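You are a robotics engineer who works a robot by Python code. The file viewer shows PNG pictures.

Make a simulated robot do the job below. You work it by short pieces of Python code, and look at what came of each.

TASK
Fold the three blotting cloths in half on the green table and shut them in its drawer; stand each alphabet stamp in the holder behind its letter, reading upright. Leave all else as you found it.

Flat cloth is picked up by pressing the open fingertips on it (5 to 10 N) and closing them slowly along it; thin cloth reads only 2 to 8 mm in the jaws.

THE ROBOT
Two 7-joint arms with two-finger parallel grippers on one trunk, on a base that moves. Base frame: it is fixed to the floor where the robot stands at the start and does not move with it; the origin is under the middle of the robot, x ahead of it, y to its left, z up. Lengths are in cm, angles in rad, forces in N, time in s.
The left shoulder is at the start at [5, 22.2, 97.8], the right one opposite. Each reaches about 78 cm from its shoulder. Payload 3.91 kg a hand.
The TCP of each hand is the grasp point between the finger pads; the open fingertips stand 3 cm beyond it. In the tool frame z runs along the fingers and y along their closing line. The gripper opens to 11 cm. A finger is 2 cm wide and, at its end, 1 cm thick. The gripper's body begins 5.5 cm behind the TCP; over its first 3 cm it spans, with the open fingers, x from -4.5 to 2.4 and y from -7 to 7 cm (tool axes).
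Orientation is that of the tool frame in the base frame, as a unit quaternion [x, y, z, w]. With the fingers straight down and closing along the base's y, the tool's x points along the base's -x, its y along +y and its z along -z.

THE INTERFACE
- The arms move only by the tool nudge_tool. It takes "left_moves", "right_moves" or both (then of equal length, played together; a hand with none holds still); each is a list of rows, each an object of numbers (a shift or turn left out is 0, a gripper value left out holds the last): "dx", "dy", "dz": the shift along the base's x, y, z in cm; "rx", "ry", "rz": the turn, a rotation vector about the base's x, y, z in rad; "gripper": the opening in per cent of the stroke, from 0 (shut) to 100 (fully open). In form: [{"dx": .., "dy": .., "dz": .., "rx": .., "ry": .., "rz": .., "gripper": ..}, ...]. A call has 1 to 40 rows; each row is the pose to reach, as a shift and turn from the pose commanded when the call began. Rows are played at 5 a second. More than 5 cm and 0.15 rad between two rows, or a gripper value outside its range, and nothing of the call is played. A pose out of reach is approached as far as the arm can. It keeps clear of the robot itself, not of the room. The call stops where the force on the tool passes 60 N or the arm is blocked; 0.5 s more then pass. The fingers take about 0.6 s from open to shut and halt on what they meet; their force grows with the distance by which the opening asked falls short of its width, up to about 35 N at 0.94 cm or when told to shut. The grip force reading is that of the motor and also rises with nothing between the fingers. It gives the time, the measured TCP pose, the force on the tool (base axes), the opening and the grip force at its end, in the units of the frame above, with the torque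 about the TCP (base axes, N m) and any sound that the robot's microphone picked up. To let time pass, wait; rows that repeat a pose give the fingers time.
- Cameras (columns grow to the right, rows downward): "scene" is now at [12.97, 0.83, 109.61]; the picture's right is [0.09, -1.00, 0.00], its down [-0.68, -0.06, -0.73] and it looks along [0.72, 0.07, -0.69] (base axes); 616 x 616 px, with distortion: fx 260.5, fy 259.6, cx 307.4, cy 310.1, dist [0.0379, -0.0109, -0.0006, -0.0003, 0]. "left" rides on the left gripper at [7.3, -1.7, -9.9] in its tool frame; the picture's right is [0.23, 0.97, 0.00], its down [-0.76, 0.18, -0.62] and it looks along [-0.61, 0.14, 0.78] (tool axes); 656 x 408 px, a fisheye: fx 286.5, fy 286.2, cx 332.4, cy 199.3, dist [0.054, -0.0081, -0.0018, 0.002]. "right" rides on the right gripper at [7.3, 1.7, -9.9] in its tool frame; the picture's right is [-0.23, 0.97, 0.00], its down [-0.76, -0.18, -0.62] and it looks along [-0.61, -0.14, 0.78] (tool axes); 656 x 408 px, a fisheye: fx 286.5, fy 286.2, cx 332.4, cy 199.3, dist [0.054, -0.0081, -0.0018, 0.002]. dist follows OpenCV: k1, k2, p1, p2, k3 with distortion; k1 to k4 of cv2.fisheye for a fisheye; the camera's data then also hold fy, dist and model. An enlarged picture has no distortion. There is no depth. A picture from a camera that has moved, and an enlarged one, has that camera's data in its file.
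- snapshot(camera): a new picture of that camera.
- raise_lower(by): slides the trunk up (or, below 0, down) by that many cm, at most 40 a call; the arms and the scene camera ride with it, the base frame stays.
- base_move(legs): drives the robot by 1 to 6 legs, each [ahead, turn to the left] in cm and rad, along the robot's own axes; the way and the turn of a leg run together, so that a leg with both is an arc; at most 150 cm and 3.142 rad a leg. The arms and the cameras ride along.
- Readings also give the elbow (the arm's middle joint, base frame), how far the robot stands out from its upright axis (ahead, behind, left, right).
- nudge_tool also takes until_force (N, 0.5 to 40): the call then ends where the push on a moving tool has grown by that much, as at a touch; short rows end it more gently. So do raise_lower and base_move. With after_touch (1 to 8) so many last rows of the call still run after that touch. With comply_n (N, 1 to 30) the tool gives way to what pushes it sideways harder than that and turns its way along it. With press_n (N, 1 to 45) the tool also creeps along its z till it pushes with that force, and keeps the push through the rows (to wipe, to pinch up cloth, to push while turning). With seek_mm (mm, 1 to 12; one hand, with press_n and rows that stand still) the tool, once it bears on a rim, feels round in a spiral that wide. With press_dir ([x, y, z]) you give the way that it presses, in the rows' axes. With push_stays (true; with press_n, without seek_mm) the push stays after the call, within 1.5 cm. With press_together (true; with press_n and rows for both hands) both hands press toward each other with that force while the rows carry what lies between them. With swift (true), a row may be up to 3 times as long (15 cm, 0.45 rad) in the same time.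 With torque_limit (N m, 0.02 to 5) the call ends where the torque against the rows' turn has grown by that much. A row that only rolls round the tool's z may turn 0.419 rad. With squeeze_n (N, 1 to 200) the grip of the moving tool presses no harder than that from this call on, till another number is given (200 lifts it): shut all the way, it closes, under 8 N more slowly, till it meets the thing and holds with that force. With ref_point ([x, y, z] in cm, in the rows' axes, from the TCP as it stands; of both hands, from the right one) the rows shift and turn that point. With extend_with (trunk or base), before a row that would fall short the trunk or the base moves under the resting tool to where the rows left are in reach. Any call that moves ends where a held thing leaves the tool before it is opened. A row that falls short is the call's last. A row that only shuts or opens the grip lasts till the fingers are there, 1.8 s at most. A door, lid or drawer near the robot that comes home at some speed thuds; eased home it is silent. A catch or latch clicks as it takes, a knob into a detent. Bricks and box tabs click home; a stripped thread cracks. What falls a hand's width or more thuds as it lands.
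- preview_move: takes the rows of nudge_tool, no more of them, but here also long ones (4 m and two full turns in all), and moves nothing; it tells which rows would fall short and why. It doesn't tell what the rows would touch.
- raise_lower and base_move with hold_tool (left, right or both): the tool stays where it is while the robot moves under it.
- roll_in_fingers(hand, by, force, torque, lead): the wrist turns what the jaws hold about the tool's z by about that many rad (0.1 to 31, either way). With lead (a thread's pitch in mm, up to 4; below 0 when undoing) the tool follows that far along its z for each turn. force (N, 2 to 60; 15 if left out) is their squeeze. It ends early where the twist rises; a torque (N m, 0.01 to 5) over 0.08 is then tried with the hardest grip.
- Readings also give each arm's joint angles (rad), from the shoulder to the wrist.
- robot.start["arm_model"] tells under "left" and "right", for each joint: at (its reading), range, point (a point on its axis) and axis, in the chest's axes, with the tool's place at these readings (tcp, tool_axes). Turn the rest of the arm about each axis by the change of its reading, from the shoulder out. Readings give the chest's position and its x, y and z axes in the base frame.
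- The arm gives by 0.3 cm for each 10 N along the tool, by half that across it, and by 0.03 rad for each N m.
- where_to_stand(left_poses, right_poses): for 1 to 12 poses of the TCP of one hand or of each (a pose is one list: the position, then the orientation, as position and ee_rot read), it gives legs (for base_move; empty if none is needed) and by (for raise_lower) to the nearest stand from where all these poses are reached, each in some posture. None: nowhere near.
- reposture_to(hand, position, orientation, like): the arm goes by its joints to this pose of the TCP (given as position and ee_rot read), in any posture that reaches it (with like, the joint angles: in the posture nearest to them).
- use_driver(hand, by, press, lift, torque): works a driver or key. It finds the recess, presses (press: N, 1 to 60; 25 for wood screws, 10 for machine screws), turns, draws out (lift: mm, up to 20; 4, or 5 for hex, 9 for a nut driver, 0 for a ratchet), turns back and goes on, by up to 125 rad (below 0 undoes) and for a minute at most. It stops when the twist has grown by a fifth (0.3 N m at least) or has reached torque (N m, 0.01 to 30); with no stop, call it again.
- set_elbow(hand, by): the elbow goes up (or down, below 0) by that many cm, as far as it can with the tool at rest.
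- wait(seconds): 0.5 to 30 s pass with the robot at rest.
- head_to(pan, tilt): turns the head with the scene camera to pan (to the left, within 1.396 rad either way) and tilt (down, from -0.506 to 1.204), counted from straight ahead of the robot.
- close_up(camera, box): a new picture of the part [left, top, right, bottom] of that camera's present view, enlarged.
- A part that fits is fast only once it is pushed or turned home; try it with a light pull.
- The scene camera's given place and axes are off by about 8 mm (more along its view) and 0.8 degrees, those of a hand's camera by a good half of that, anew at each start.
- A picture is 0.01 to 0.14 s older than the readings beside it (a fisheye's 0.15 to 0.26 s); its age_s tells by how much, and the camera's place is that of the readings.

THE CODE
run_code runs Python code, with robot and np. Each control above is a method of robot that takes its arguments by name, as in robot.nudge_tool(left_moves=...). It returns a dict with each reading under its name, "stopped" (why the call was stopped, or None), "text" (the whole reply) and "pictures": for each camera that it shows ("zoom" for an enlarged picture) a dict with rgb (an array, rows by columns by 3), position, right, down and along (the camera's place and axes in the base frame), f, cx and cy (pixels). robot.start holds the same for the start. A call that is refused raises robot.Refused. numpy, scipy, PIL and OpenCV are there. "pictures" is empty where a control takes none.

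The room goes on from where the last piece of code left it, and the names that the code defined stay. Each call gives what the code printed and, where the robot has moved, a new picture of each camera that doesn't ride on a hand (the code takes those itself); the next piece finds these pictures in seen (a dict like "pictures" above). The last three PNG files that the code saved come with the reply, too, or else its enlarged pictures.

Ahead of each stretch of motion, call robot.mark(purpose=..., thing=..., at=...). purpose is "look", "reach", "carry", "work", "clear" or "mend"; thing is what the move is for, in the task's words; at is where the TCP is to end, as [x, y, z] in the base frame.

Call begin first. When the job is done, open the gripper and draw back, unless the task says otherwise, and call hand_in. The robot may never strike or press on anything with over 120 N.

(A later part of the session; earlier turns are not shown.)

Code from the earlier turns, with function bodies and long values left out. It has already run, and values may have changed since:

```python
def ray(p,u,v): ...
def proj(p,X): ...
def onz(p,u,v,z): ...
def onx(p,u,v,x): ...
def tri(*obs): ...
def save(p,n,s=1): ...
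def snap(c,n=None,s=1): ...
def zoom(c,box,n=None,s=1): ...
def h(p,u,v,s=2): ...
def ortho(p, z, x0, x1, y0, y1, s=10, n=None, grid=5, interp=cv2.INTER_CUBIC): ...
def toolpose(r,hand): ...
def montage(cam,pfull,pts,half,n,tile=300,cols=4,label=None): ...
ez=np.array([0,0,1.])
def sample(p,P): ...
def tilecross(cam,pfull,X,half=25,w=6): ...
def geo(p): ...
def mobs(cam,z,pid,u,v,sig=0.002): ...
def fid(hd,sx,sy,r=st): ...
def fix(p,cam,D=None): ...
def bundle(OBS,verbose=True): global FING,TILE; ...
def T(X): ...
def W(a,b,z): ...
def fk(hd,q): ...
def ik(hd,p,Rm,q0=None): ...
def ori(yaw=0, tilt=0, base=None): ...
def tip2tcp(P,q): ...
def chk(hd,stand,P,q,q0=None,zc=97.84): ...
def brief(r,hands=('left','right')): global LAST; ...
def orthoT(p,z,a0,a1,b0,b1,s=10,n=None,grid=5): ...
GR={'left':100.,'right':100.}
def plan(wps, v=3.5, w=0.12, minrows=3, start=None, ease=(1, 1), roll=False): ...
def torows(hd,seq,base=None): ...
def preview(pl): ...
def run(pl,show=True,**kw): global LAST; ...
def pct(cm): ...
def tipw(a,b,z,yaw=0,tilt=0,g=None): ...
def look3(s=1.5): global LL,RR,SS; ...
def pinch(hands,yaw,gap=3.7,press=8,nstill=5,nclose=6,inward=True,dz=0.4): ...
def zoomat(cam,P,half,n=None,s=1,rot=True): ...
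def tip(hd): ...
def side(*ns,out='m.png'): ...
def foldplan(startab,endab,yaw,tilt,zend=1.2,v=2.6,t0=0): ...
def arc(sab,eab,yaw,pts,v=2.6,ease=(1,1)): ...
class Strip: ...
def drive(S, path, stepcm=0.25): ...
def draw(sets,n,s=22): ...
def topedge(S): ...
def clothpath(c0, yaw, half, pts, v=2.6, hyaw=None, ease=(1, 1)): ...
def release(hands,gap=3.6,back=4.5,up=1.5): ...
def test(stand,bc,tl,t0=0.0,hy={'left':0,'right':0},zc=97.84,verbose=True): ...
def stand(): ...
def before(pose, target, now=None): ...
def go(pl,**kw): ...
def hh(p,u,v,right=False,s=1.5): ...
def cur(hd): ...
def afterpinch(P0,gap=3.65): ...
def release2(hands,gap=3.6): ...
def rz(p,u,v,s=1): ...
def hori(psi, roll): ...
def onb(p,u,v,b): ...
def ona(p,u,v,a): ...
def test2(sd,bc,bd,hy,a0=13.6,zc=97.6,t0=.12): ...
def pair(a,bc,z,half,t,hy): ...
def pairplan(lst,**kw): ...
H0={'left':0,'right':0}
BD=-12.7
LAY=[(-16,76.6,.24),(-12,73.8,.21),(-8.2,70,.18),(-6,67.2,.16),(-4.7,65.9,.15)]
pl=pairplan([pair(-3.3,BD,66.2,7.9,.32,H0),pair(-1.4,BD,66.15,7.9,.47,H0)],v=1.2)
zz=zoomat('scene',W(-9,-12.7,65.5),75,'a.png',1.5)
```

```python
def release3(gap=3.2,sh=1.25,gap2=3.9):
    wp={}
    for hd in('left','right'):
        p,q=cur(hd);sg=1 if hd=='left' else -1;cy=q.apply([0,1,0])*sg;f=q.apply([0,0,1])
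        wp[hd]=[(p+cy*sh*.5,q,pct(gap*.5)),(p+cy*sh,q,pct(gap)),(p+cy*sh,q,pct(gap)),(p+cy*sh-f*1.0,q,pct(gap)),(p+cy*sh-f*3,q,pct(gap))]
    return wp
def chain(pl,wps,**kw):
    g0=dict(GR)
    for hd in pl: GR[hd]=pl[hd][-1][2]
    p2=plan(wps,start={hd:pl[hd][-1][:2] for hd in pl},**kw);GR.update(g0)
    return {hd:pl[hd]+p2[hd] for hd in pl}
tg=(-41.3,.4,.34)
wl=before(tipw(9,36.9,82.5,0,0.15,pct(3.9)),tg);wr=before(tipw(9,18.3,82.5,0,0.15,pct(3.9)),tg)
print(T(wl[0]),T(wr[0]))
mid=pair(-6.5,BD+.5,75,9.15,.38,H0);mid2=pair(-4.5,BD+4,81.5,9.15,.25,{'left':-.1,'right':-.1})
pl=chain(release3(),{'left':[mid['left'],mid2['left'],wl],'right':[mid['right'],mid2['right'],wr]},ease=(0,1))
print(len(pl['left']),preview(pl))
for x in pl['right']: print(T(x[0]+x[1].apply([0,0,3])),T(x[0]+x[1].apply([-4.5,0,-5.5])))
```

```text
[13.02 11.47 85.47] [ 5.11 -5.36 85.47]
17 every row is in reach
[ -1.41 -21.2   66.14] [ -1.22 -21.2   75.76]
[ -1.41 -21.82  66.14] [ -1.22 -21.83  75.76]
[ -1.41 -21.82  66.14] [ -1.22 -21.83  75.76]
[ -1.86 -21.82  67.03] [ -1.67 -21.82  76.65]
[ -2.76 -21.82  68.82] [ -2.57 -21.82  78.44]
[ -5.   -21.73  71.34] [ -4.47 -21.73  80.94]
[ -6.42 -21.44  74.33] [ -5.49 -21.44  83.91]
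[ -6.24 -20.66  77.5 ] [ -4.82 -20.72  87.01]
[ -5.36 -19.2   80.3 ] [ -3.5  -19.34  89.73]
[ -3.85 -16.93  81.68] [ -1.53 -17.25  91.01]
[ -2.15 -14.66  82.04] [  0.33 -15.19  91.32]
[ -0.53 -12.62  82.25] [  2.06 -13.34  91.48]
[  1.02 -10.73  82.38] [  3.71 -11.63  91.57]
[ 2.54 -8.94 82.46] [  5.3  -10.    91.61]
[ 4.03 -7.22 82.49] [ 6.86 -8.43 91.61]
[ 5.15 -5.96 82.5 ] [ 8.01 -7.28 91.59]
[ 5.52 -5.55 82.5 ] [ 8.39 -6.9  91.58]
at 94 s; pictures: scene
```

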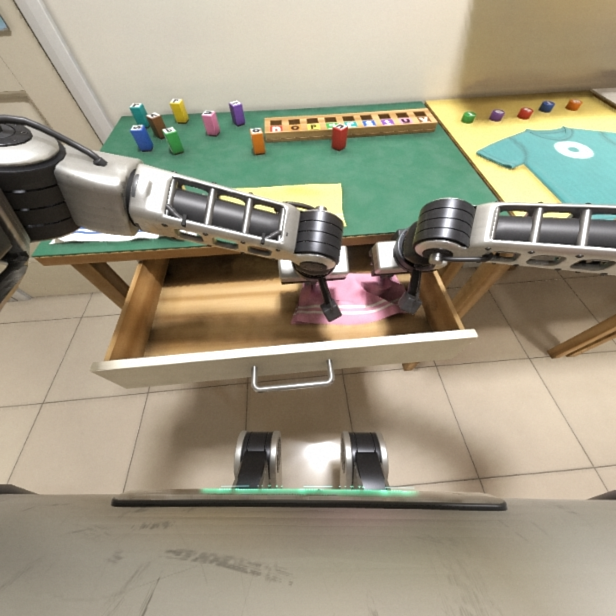

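```python
robot.mark(purpose='clear',thing='pink blotting cloth',at=list(pl['left'][-1][0]))
r=go(pl)
SS=fix(snap('scene'),'scene');zz=zoomat('scene',W(-7,-12.7,65.5),80,'a.png',1.5);orthoT(zz,65.5,-18,4,-28,4,30,'b.png',grid=2);
```

```text
t 97.7 stopped None
left tcpT [13.02 11.5  85.37] tipT [13.42 11.29 82.4 ] F [-1.2, 0.7, 0.3] gap 3.78 gf 0.0 q [ 1.7   0.47 -1.56  1.09  1.6  -1.54  0.28]
right tcpT [ 5.17 -5.39 85.46] tipT [ 5.57 -5.58 82.49] F [1.4, -1.9, -2.0] gap 3.78 gf 0.0 q [ 1.68  0.08 -1.5   1.13 -1.65  1.67 -1.76]
chestT [-47.61  -0.37  97.31] phi -0.099 [14.48, 1.21, 0.007]
at 98 s; pictures: scene, a.png, b.png
```

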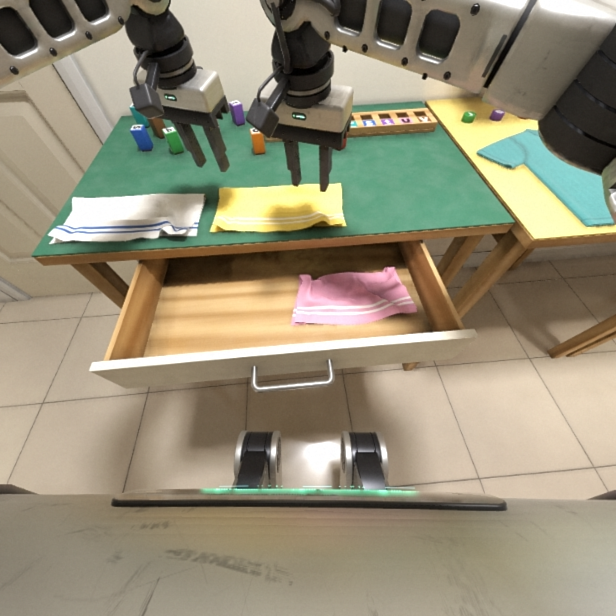

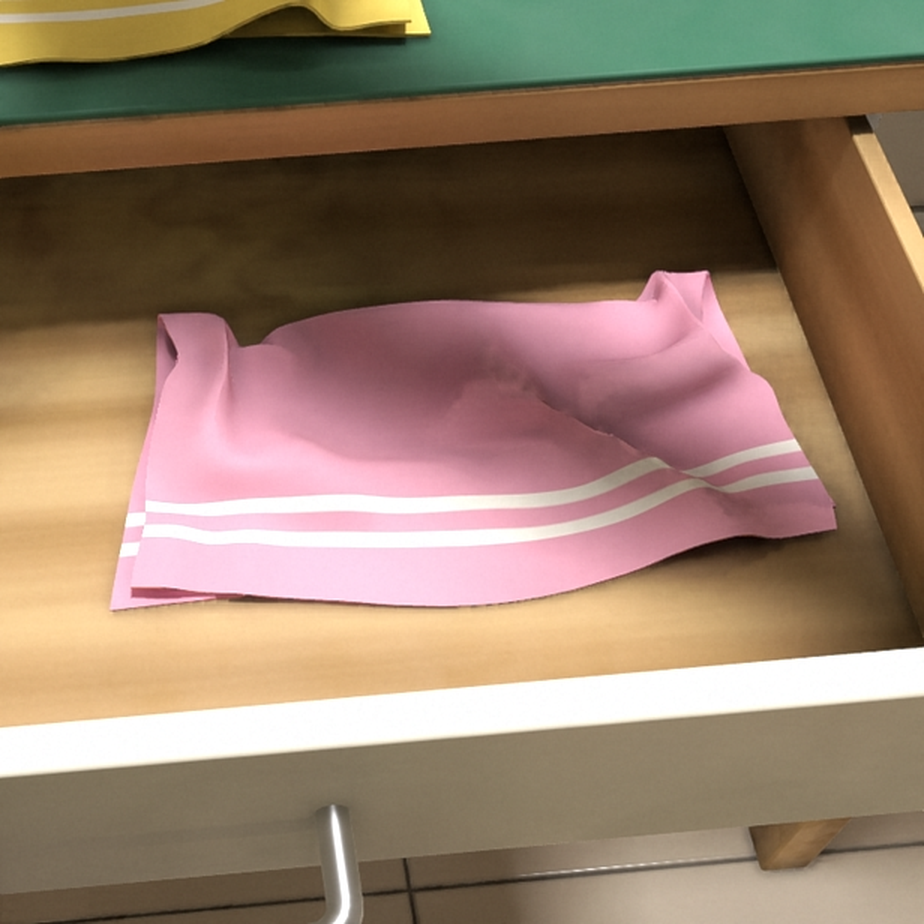

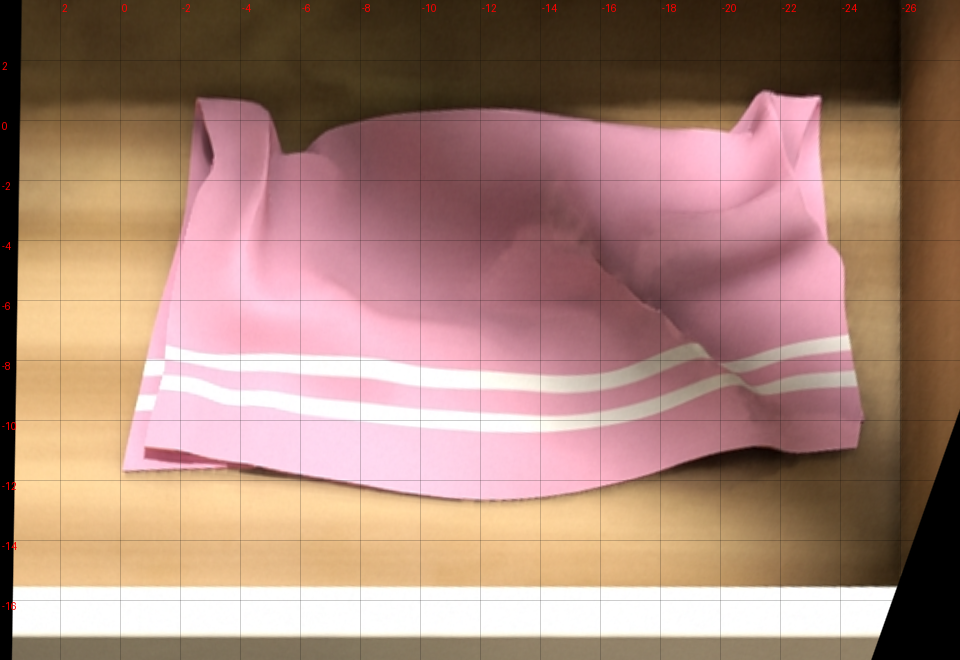

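```python
robot.mark(purpose='reach',thing='white blotting cloth',at=list(W(13,36.9,79.5)))
r=robot.base_move(legs=[[6.4,.44]]);brief(r)
look3()
za=zoomat('left',W(10,32,76.5),170);zb=zoomat('right',W(10,23,76.5),170)
orthoT(za,76.9,-2,19,12,44,25,'t1.png',grid=2);orthoT(zb,76.9,-2,19,12,44,25,'t2.png',grid=2);side('t1.png','t2.png')
```

```text
t 99.5 stopped None
left tcpT [ 8.32 37.02 85.4 ] tipT [ 8.77 37.01 82.43] F [0.4, 1.2, -1.0] gap 3.78 gf 0.0 q [ 1.7   0.48 -1.55  1.1   1.6  -1.54  0.29]
right tcpT [ 8.46 18.37 85.43] tipT [ 8.9  18.37 82.46] F [0.9, 0.3, -2.0] gap 3.78 gf 0.0 q [ 1.68  0.08 -1.5   1.14 -1.65  1.66 -1.76]
chestT [-41.39   0.36  97.31] phi 0.342 [20.78, 2.31, 0.449]
at 100 s; pictures: scene, h.png, m.png
```

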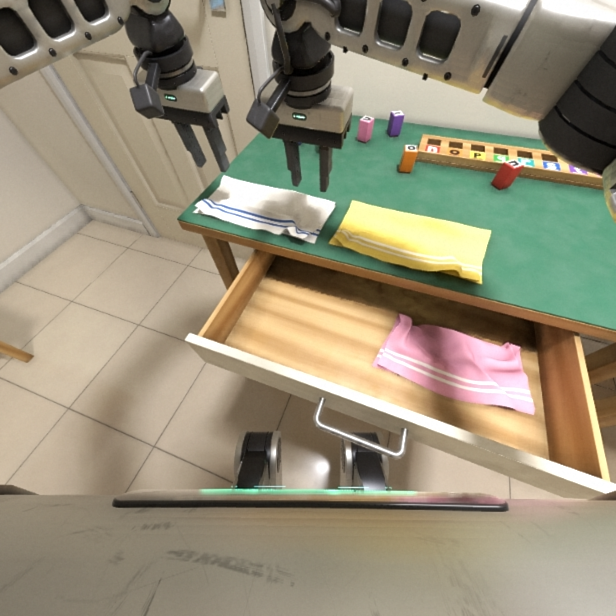

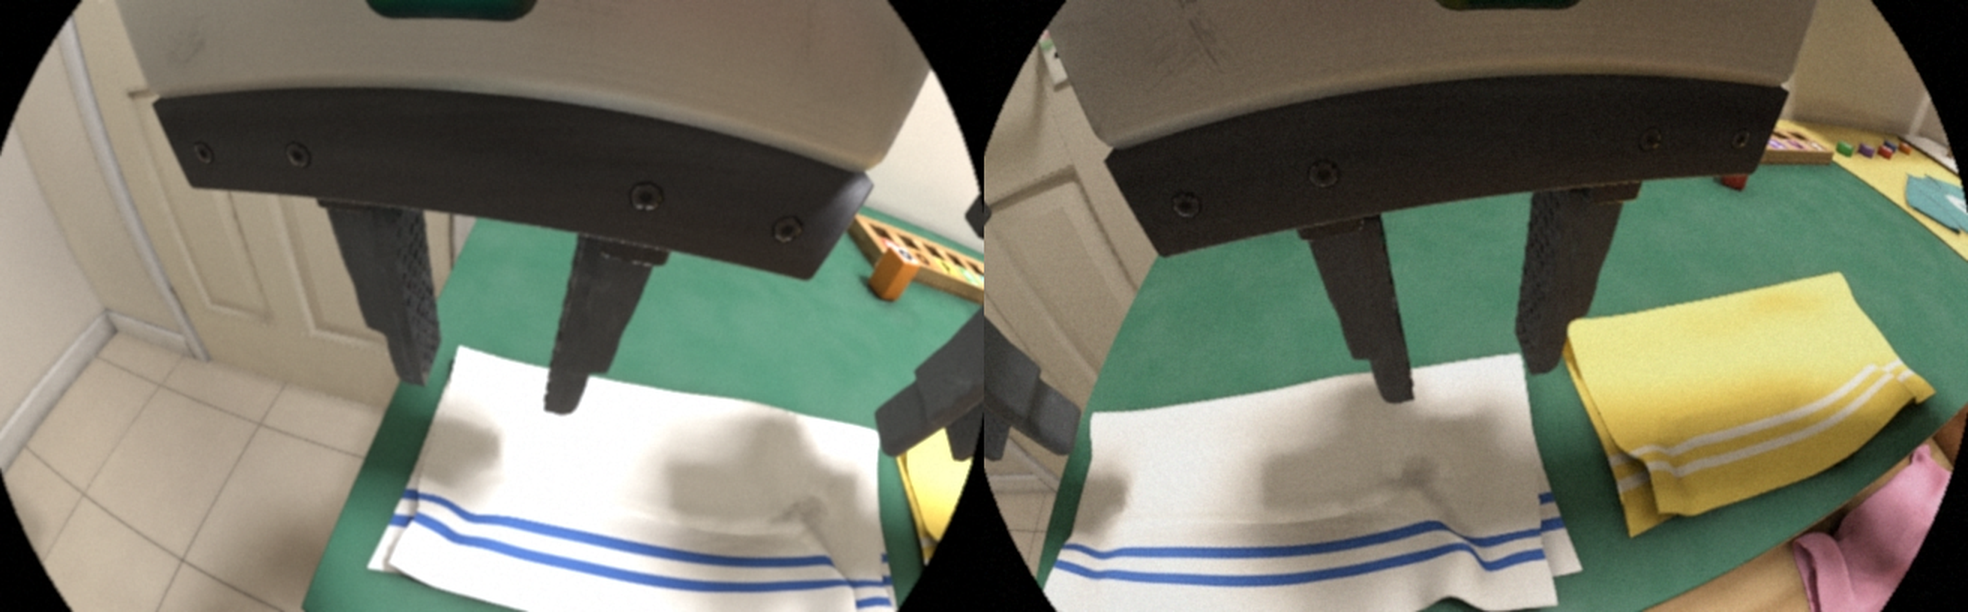

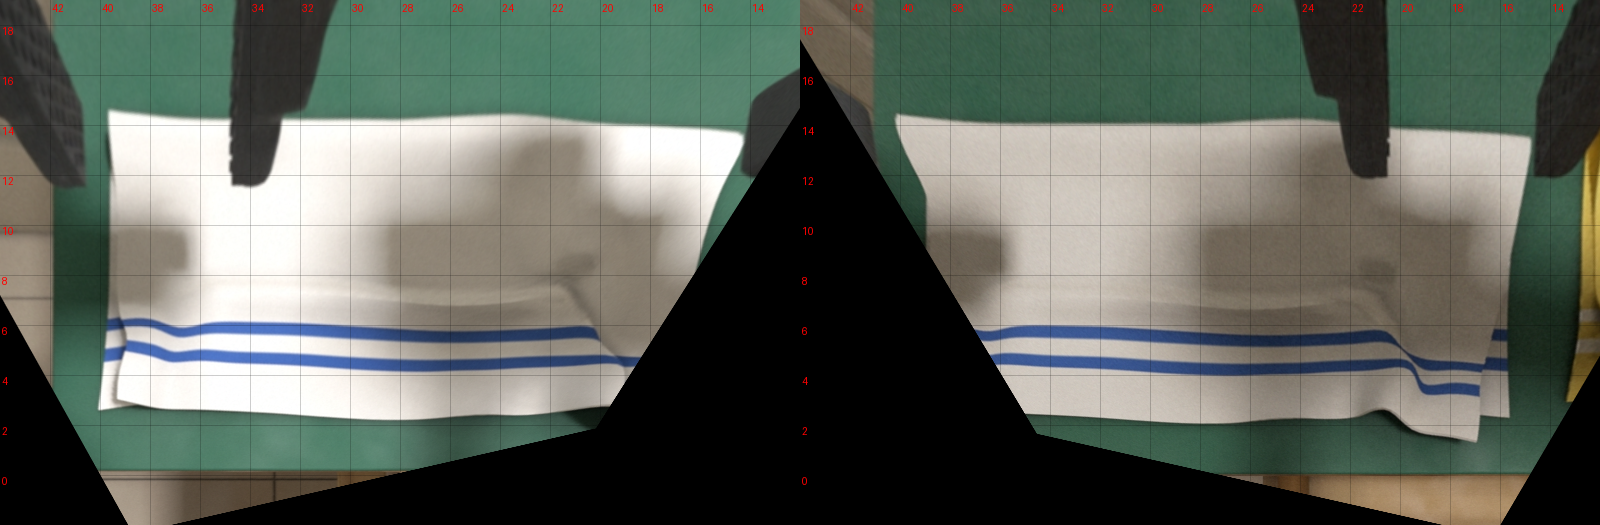

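```python
pl=plan({'left':[tipw(12.4,36.8,79.5,0,.12,pct(3.6)),tipw(13.3,36.8,77.0,0,.1)],'right':[tipw(12,17.9,79.5,0,.12,pct(3.6)),tipw(12.85,17.9,77.0,0,.1)]})
r=go(pl)
P0={hd:cur(hd) for hd in('left','right')}
robot.mark(purpose='work',thing='white blotting cloth',at=list(W(13,35.2,79.3)))
r=pinch(['left','right'],0,gap=3.7,nstill=4);afterpinch(P0,3.7)
look3()
zoomat('left',tip('left'),80,'t1.png');zoomat('right',tip('right'),80,'t2.png');side('t1.png','t2.png')
```

```text
t 101.1 stopped None
left tcpT [12.97 36.8  79.98] tipT [13.27 36.79 77.  ] F [-0.4, 1.5, 0.1] gap 3.49 gf 0.0 q [ 1.59  0.21 -1.56  0.63  1.57 -1.5   0.07]
right tcpT [12.51 17.97 79.98] tipT [12.81 17.98 77.  ] F [1.7, 0.0, -1.4] gap 3.49 gf 0.1 q [ 1.58  0.05 -1.54  0.93 -1.68  1.57 -1.93]
chestT [-41.37   0.36  97.31] phi 0.342 [20.8, 2.32, 0.449]
t 103.9 stopped None
left tcpT [13.01 35.44 79.28] tipT [13.33 35.47 76.3 ] F [-1.5, 7.2, 7.3] gap 0.34 gf 4.5 q [ 1.58  0.21 -1.56  0.68  1.54 -1.48  0.13]
right tcpT [12.64 19.29 79.21] tipT [12.95 19.26 76.23] F [2.6, -4.6, 7.4] gap 0.65 gf 13.3 q [ 1.57 -0.02 -1.55  0.81 -1.68  1.56 -1.96]
chestT [-41.48   0.3   97.31] phi 0.342 [20.8, 2.32, 0.449]
at 104 s; pictures: scene, h.png, m.png
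```

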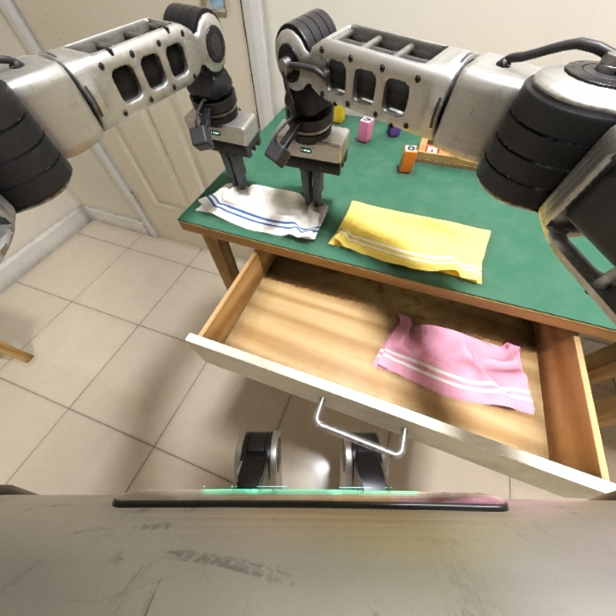

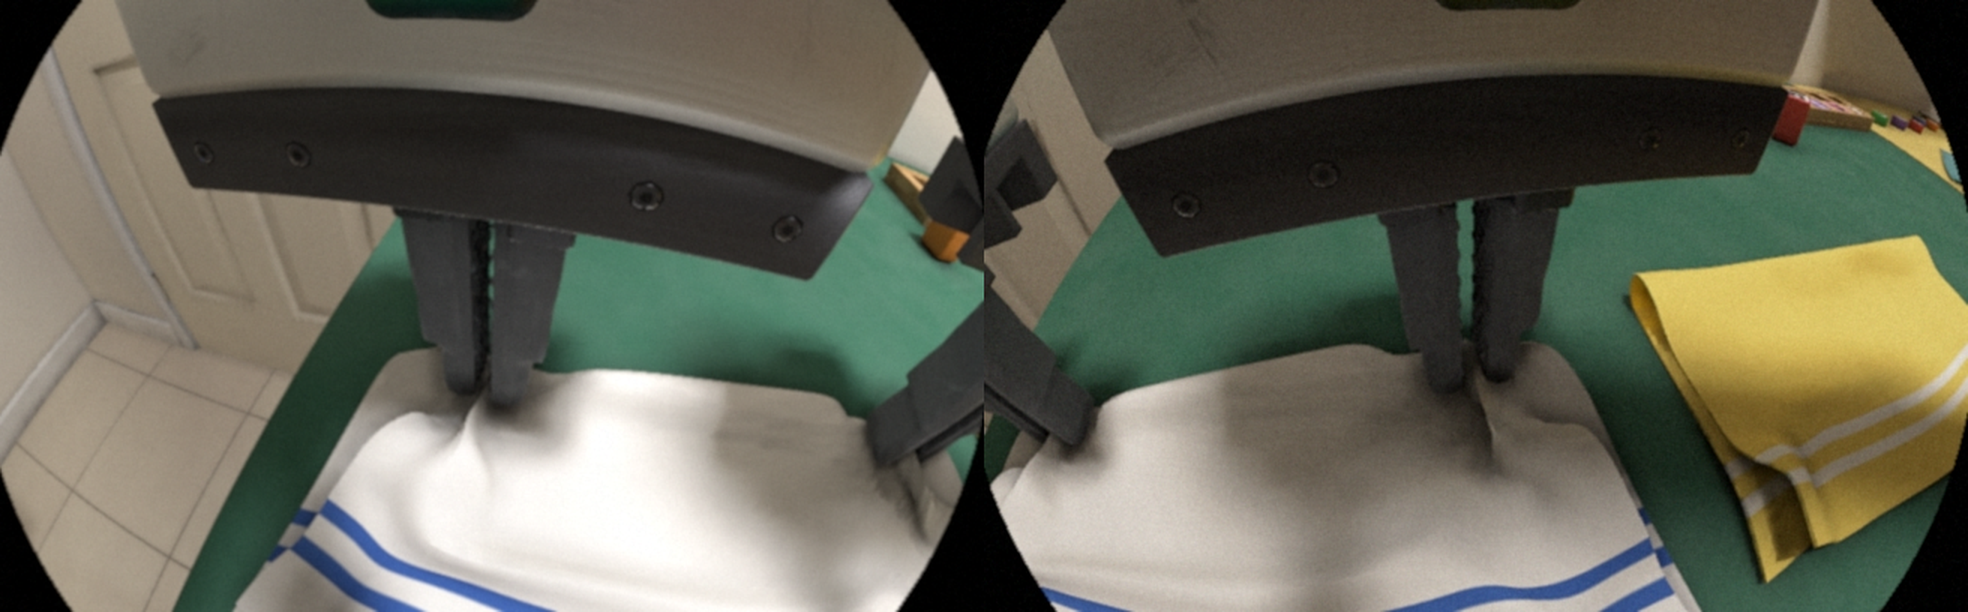

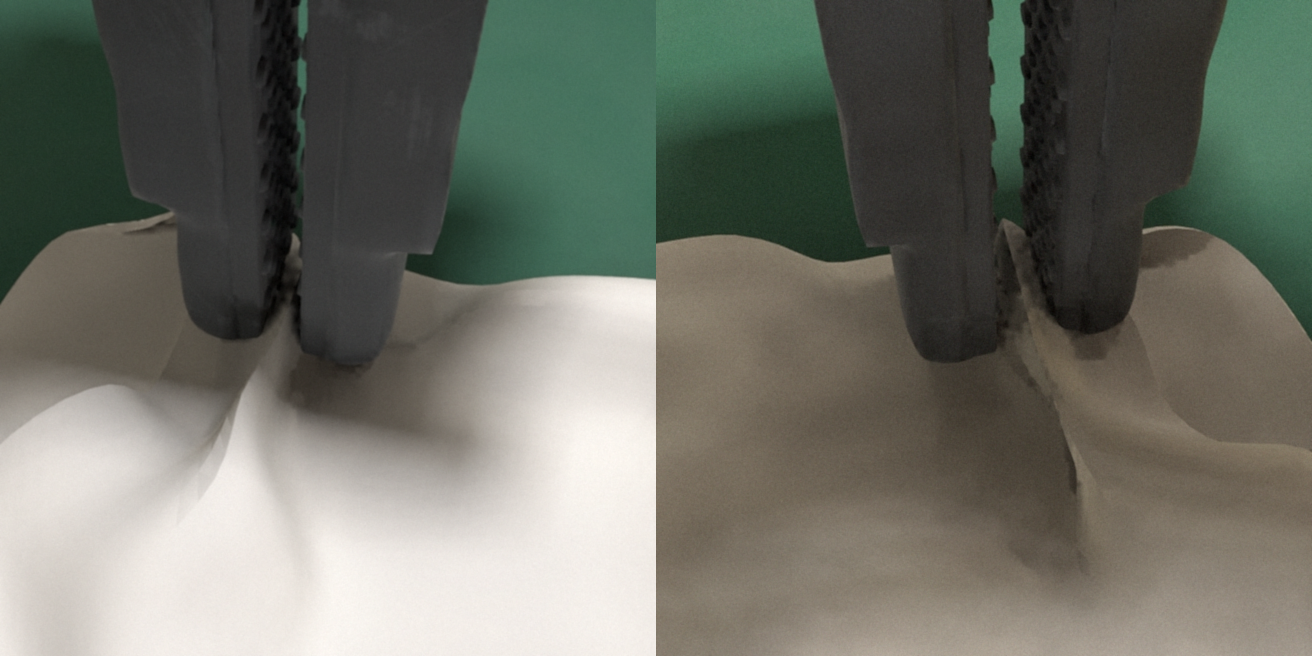

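```python
pl=pairplan([pair(12.2,27.35,79.5,7.8,.1,H0),pair(8.5,27.3,85,7.9,.1,H0),pair(2.5,26,90.5,7.9,.12,H0)],v=2.4)
robot.mark(purpose='carry',thing='white blotting cloth',at=list(W(-2.7,20.9,68.8)))
r=go(pl)
r=robot.base_move(legs=[[-6,-.24]]);brief(r)
look3()
```

```text
t 106.3 stopped None
left tcpT [ 2.25 33.95 93.34] tipT [ 2.59 33.96 90.36] F [-2.0, 1.8, -0.3] gap 0.19 gf 34.8 q [ 1.81  0.57 -1.45  1.37  1.67 -1.75  0.47]
right tcpT [ 2.22 18.   93.29] tipT [ 2.57 18.   90.31] F [1.8, -0.5, -1.2] gap 0.21 gf 35.3 q [ 1.85  0.1  -1.45  1.28 -1.46  1.78 -1.59]
chestT [-41.37   0.36  97.32] phi 0.342 [20.8, 2.32, 0.449]
t 108.0 stopped None
left tcpT [ 3.02 21.46 93.29] tipT [ 3.36 21.37 90.31] F [0.0, 1.8, -1.0] gap 0.19 gf 35.3 q [ 1.81  0.58 -1.45  1.37  1.67 -1.75  0.47]
right tcpT [-0.71  6.01 93.28] tipT [-0.37  5.93 90.3 ] F [1.5, -0.4, -1.5] gap 0.21 gf 35.0 q [ 1.85  0.09 -1.45  1.28 -1.46  1.78 -1.59]
chestT [-47.24  -0.94  97.32] phi 0.106 [15.44, 0.4, 0.211]
at 109 s; pictures: scene, h.png
```

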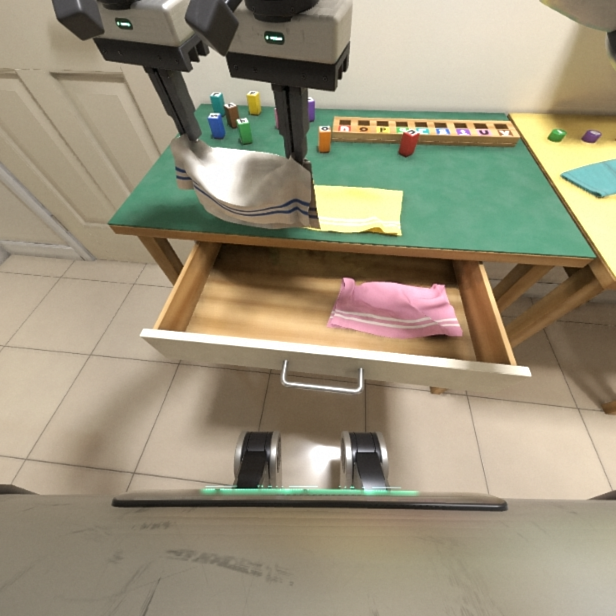

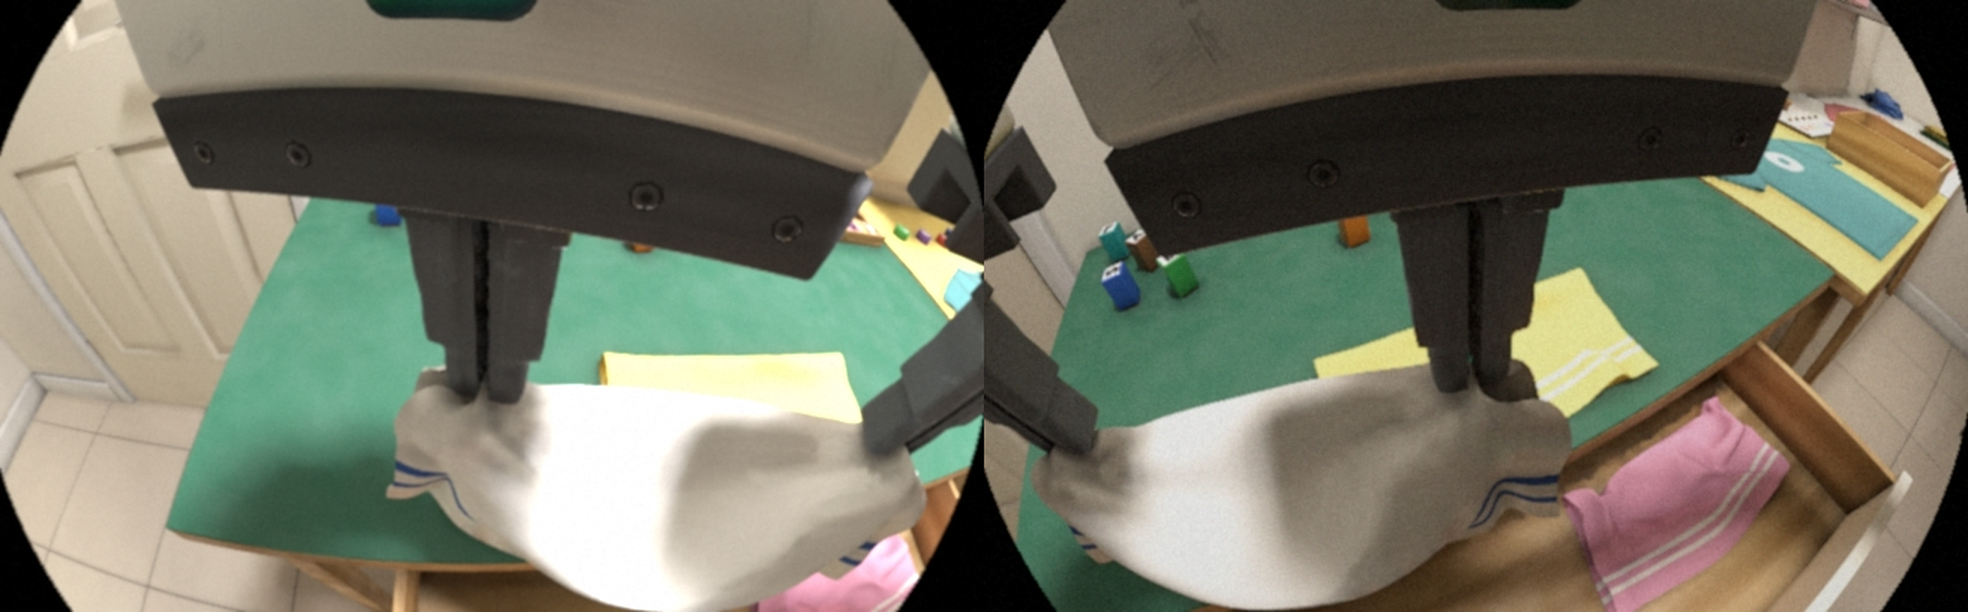

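```python
zz=zoomat('scene',W(0,14,83),85,'a.png',1.6)
za=zoomat('left',W(0,19,81),130,'t1.png');zb=zoomat('right',W(-3,8,81),130,'t2.png');side('t1.png','t2.png')
```

```text
at 110 s; pictures: a.png, m.png
```

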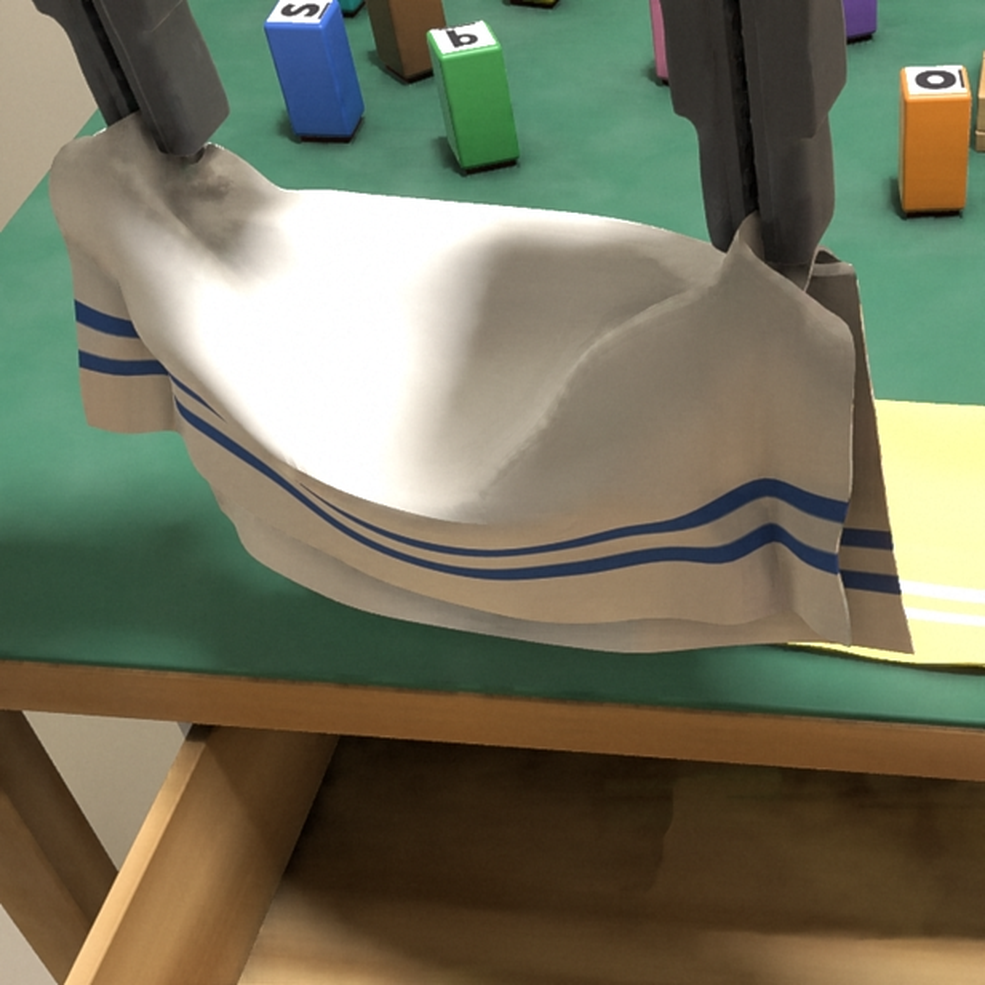

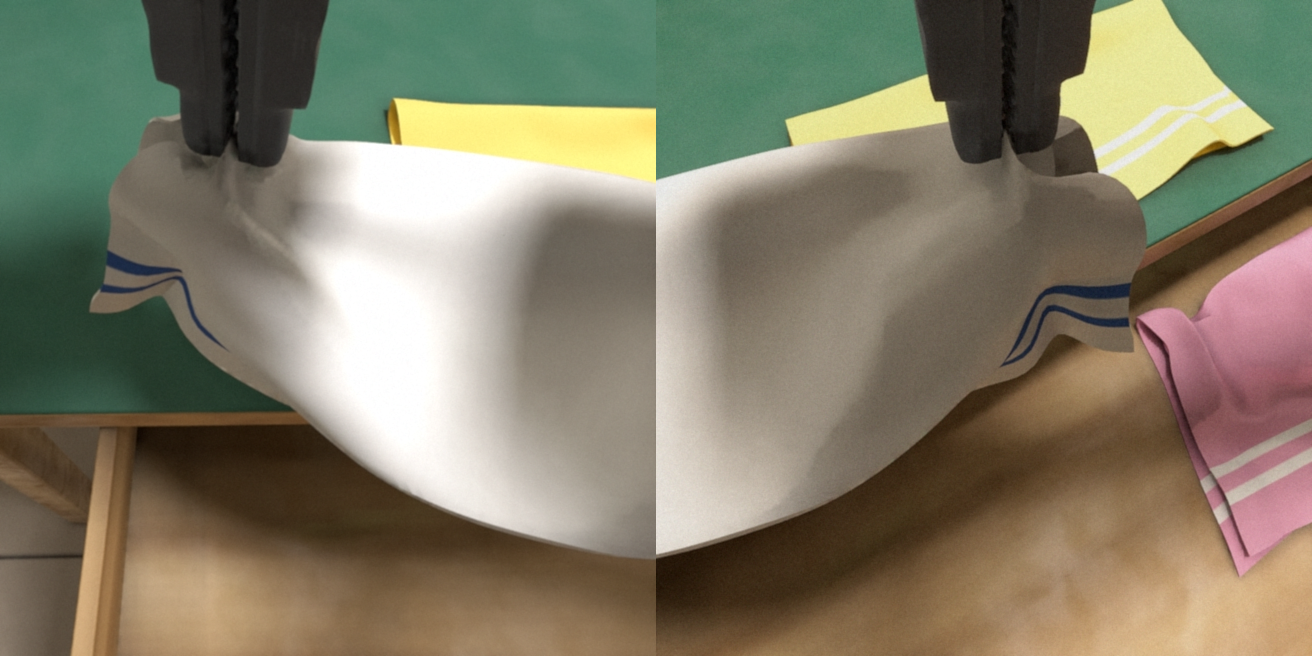

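```python
BW=13.0
LAY2=[(-8.5,89,.22),(-11,84,.25),(-12,80,.25),(-15.2,79.0,.25),(-14.4,77,.26),(-9.8,73.6,.3),(-6,70,.36),(-3.3,67.3,.42),(-1.4,66.1,.47)]
pl=pairplan([pair(a,BW,z,7.9,t,H0) for a,z,t in LAY2],v=2.0)
print(len(pl['left']),max(T(x[0]+x[1].apply([-4.5,0,-5.5]))[0] for x in pl['left'][8:]))
r=go(pl);look3()
zz=zoomat('scene',W(-7,BW,65.5),80,'a.png',1.5)
za=zoomat('left',W(-10,24.5,65.5),70,'t1.png');zb=zoomat('right',W(-10,1.5,65.5),70,'t2.png');side('t1.png','t2.png')
```

```text
25 -1.2374761288431002
t 115.2 stopped None
left tcpT [-2.8  20.85 68.77] tipT [-1.45 20.86 66.09] F [-0.5, 0.4, -2.0] gap 0.19 gf 34.8 q [ 1.36  0.84 -1.72  1.99  0.86 -1.16  1.22]
right tcpT [-2.76  5.1  68.82] tipT [-1.4   5.1  66.15] F [1.6, -0.3, -1.7] gap 0.21 gf 34.5 q [ 1.51  0.16 -1.89  1.71 -2.16  1.34 -1.32]
chestT [-47.28  -0.94  97.31] phi 0.105 [15.41, 0.39, 0.211]
at 115 s; pictures: scene, h.png, a.png, m.png
```

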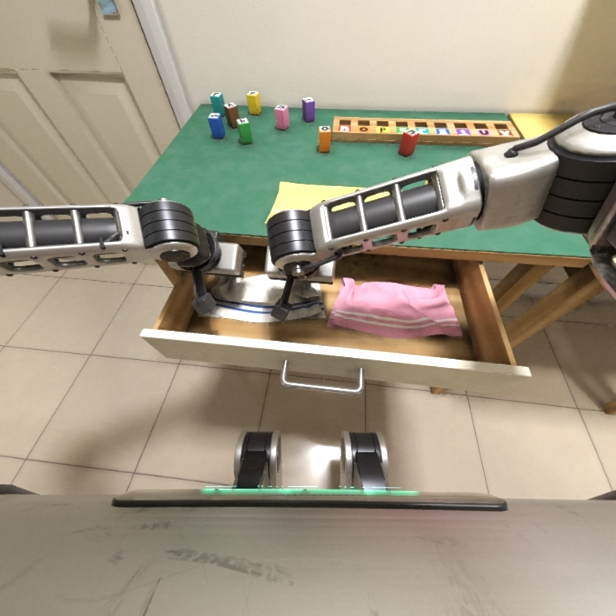

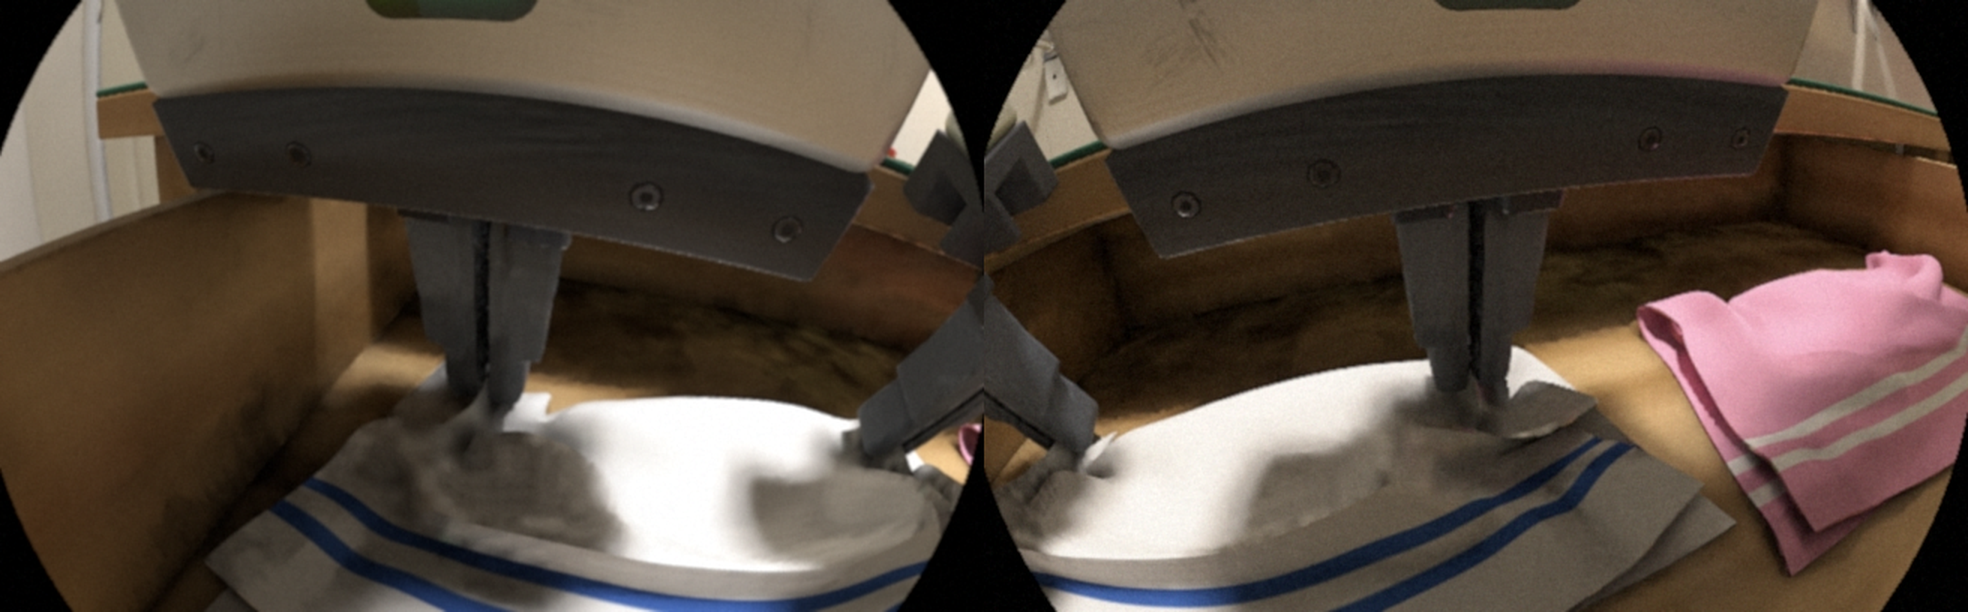

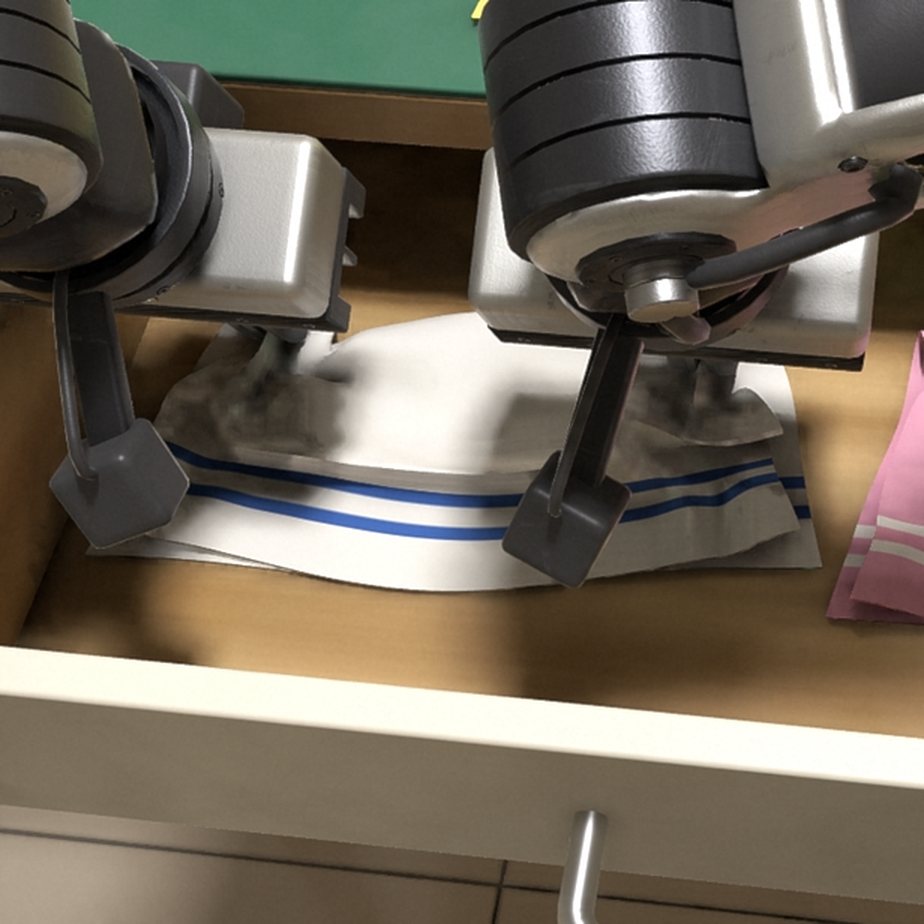

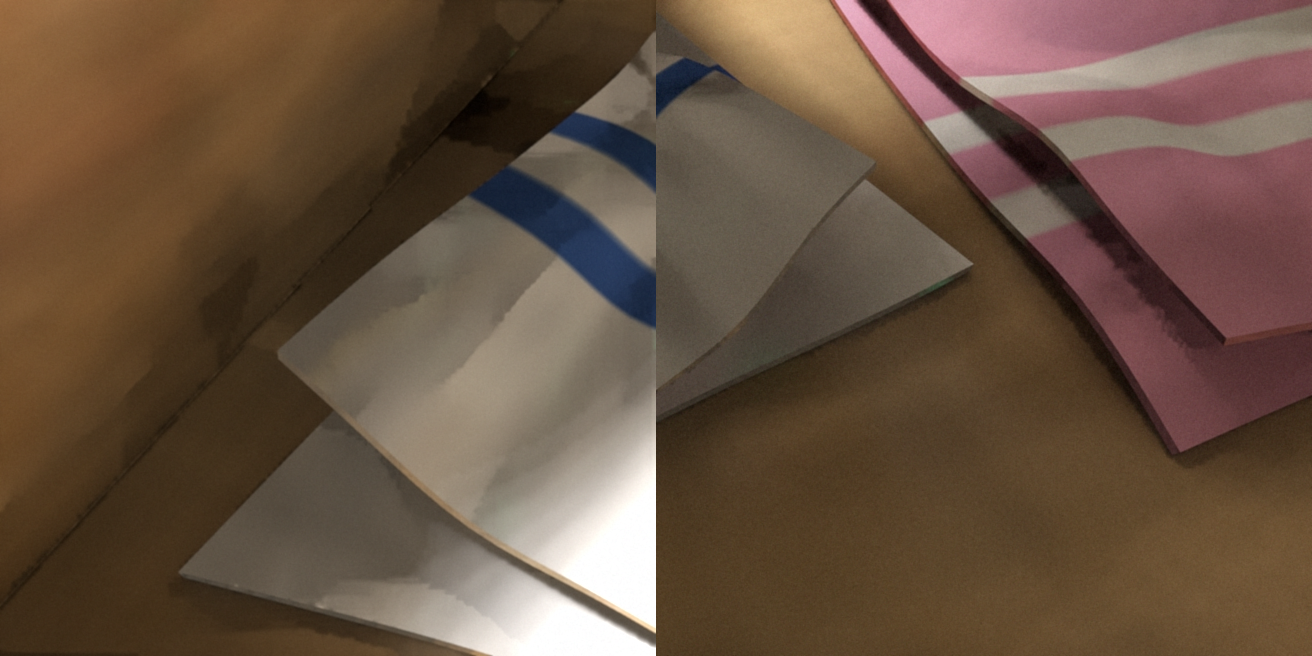

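```python
def spread(gap=3.3,sh=1.4,press=5,n=4):
    pl={}
    for hd in('left','right'):
        p,q=cur(hd);sg=1 if hd=='left' else -1;cy=q.apply([0,1,0])*sg;p=p-.2*ez
        pl[hd]=[(p,q,0)]*3+[(p+cy*sh*k/n,q,pct(.6+(gap-.6)*k/n)) for k in range(1,n+1)]+[(p+cy*sh,q,pct(gap))]
    return run(pl,press_n=press,press_dir=[0,0,-1])
robot.mark(purpose='clear',thing='white blotting cloth',at=list(W(-6,22,75)))
r=spread()
pl={}
wp={}
for hd in('left','right'):
    p,q=cur(hd);f=q.apply([0,0,1]);wp[hd]=[(p-1.2*f+.3*ez,q,None),(p-6.5*f,q,None)]
pl=plan(wp,v=2.5);r=go(pl);look3()
zz=zoomat('scene',W(-7,BW,65.5),80,'a.png',1.5)
```

```text
t 117.2 stopped None
left tcpT [-2.82 22.14 68.69] tipT [-1.47 22.18 66.01] F [1.0, -3.2, 4.2] gap 3.3 gf 0.0 q [ 1.35  0.87 -1.72  1.99  0.86 -1.15  1.2 ]
right tcpT [-2.85  3.8  68.4 ] tipT [-1.47  3.81 65.74] F [2.3, 2.9, 4.8] gap 3.32 gf 0.0 q [ 1.51  0.2  -1.91  1.75 -2.19  1.33 -1.31]
chestT [-47.32  -0.97  97.31] phi 0.105 [15.41, 0.39, 0.211]
t 118.7 stopped None
left tcpT [-5.72 22.21 74.2 ] tipT [-4.36 22.2  71.52] F [0.7, 1.2, -1.8] gap 3.3 gf 0.1 q [ 1.44  0.97 -1.65  2.17  0.97 -1.26  1.2 ]
right tcpT [-5.81  3.67 73.9 ] tipT [-4.44  3.67 71.23] F [3.2, 1.2, -2.8] gap 3.34 gf 0.0 q [ 1.61  0.22 -1.83  1.91 -2.08  1.45 -1.26]
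chestT [-47.26  -0.94  97.31] phi 0.105 [15.41, 0.39, 0.211]
at 119 s; pictures: scene, h.png, a.png
```

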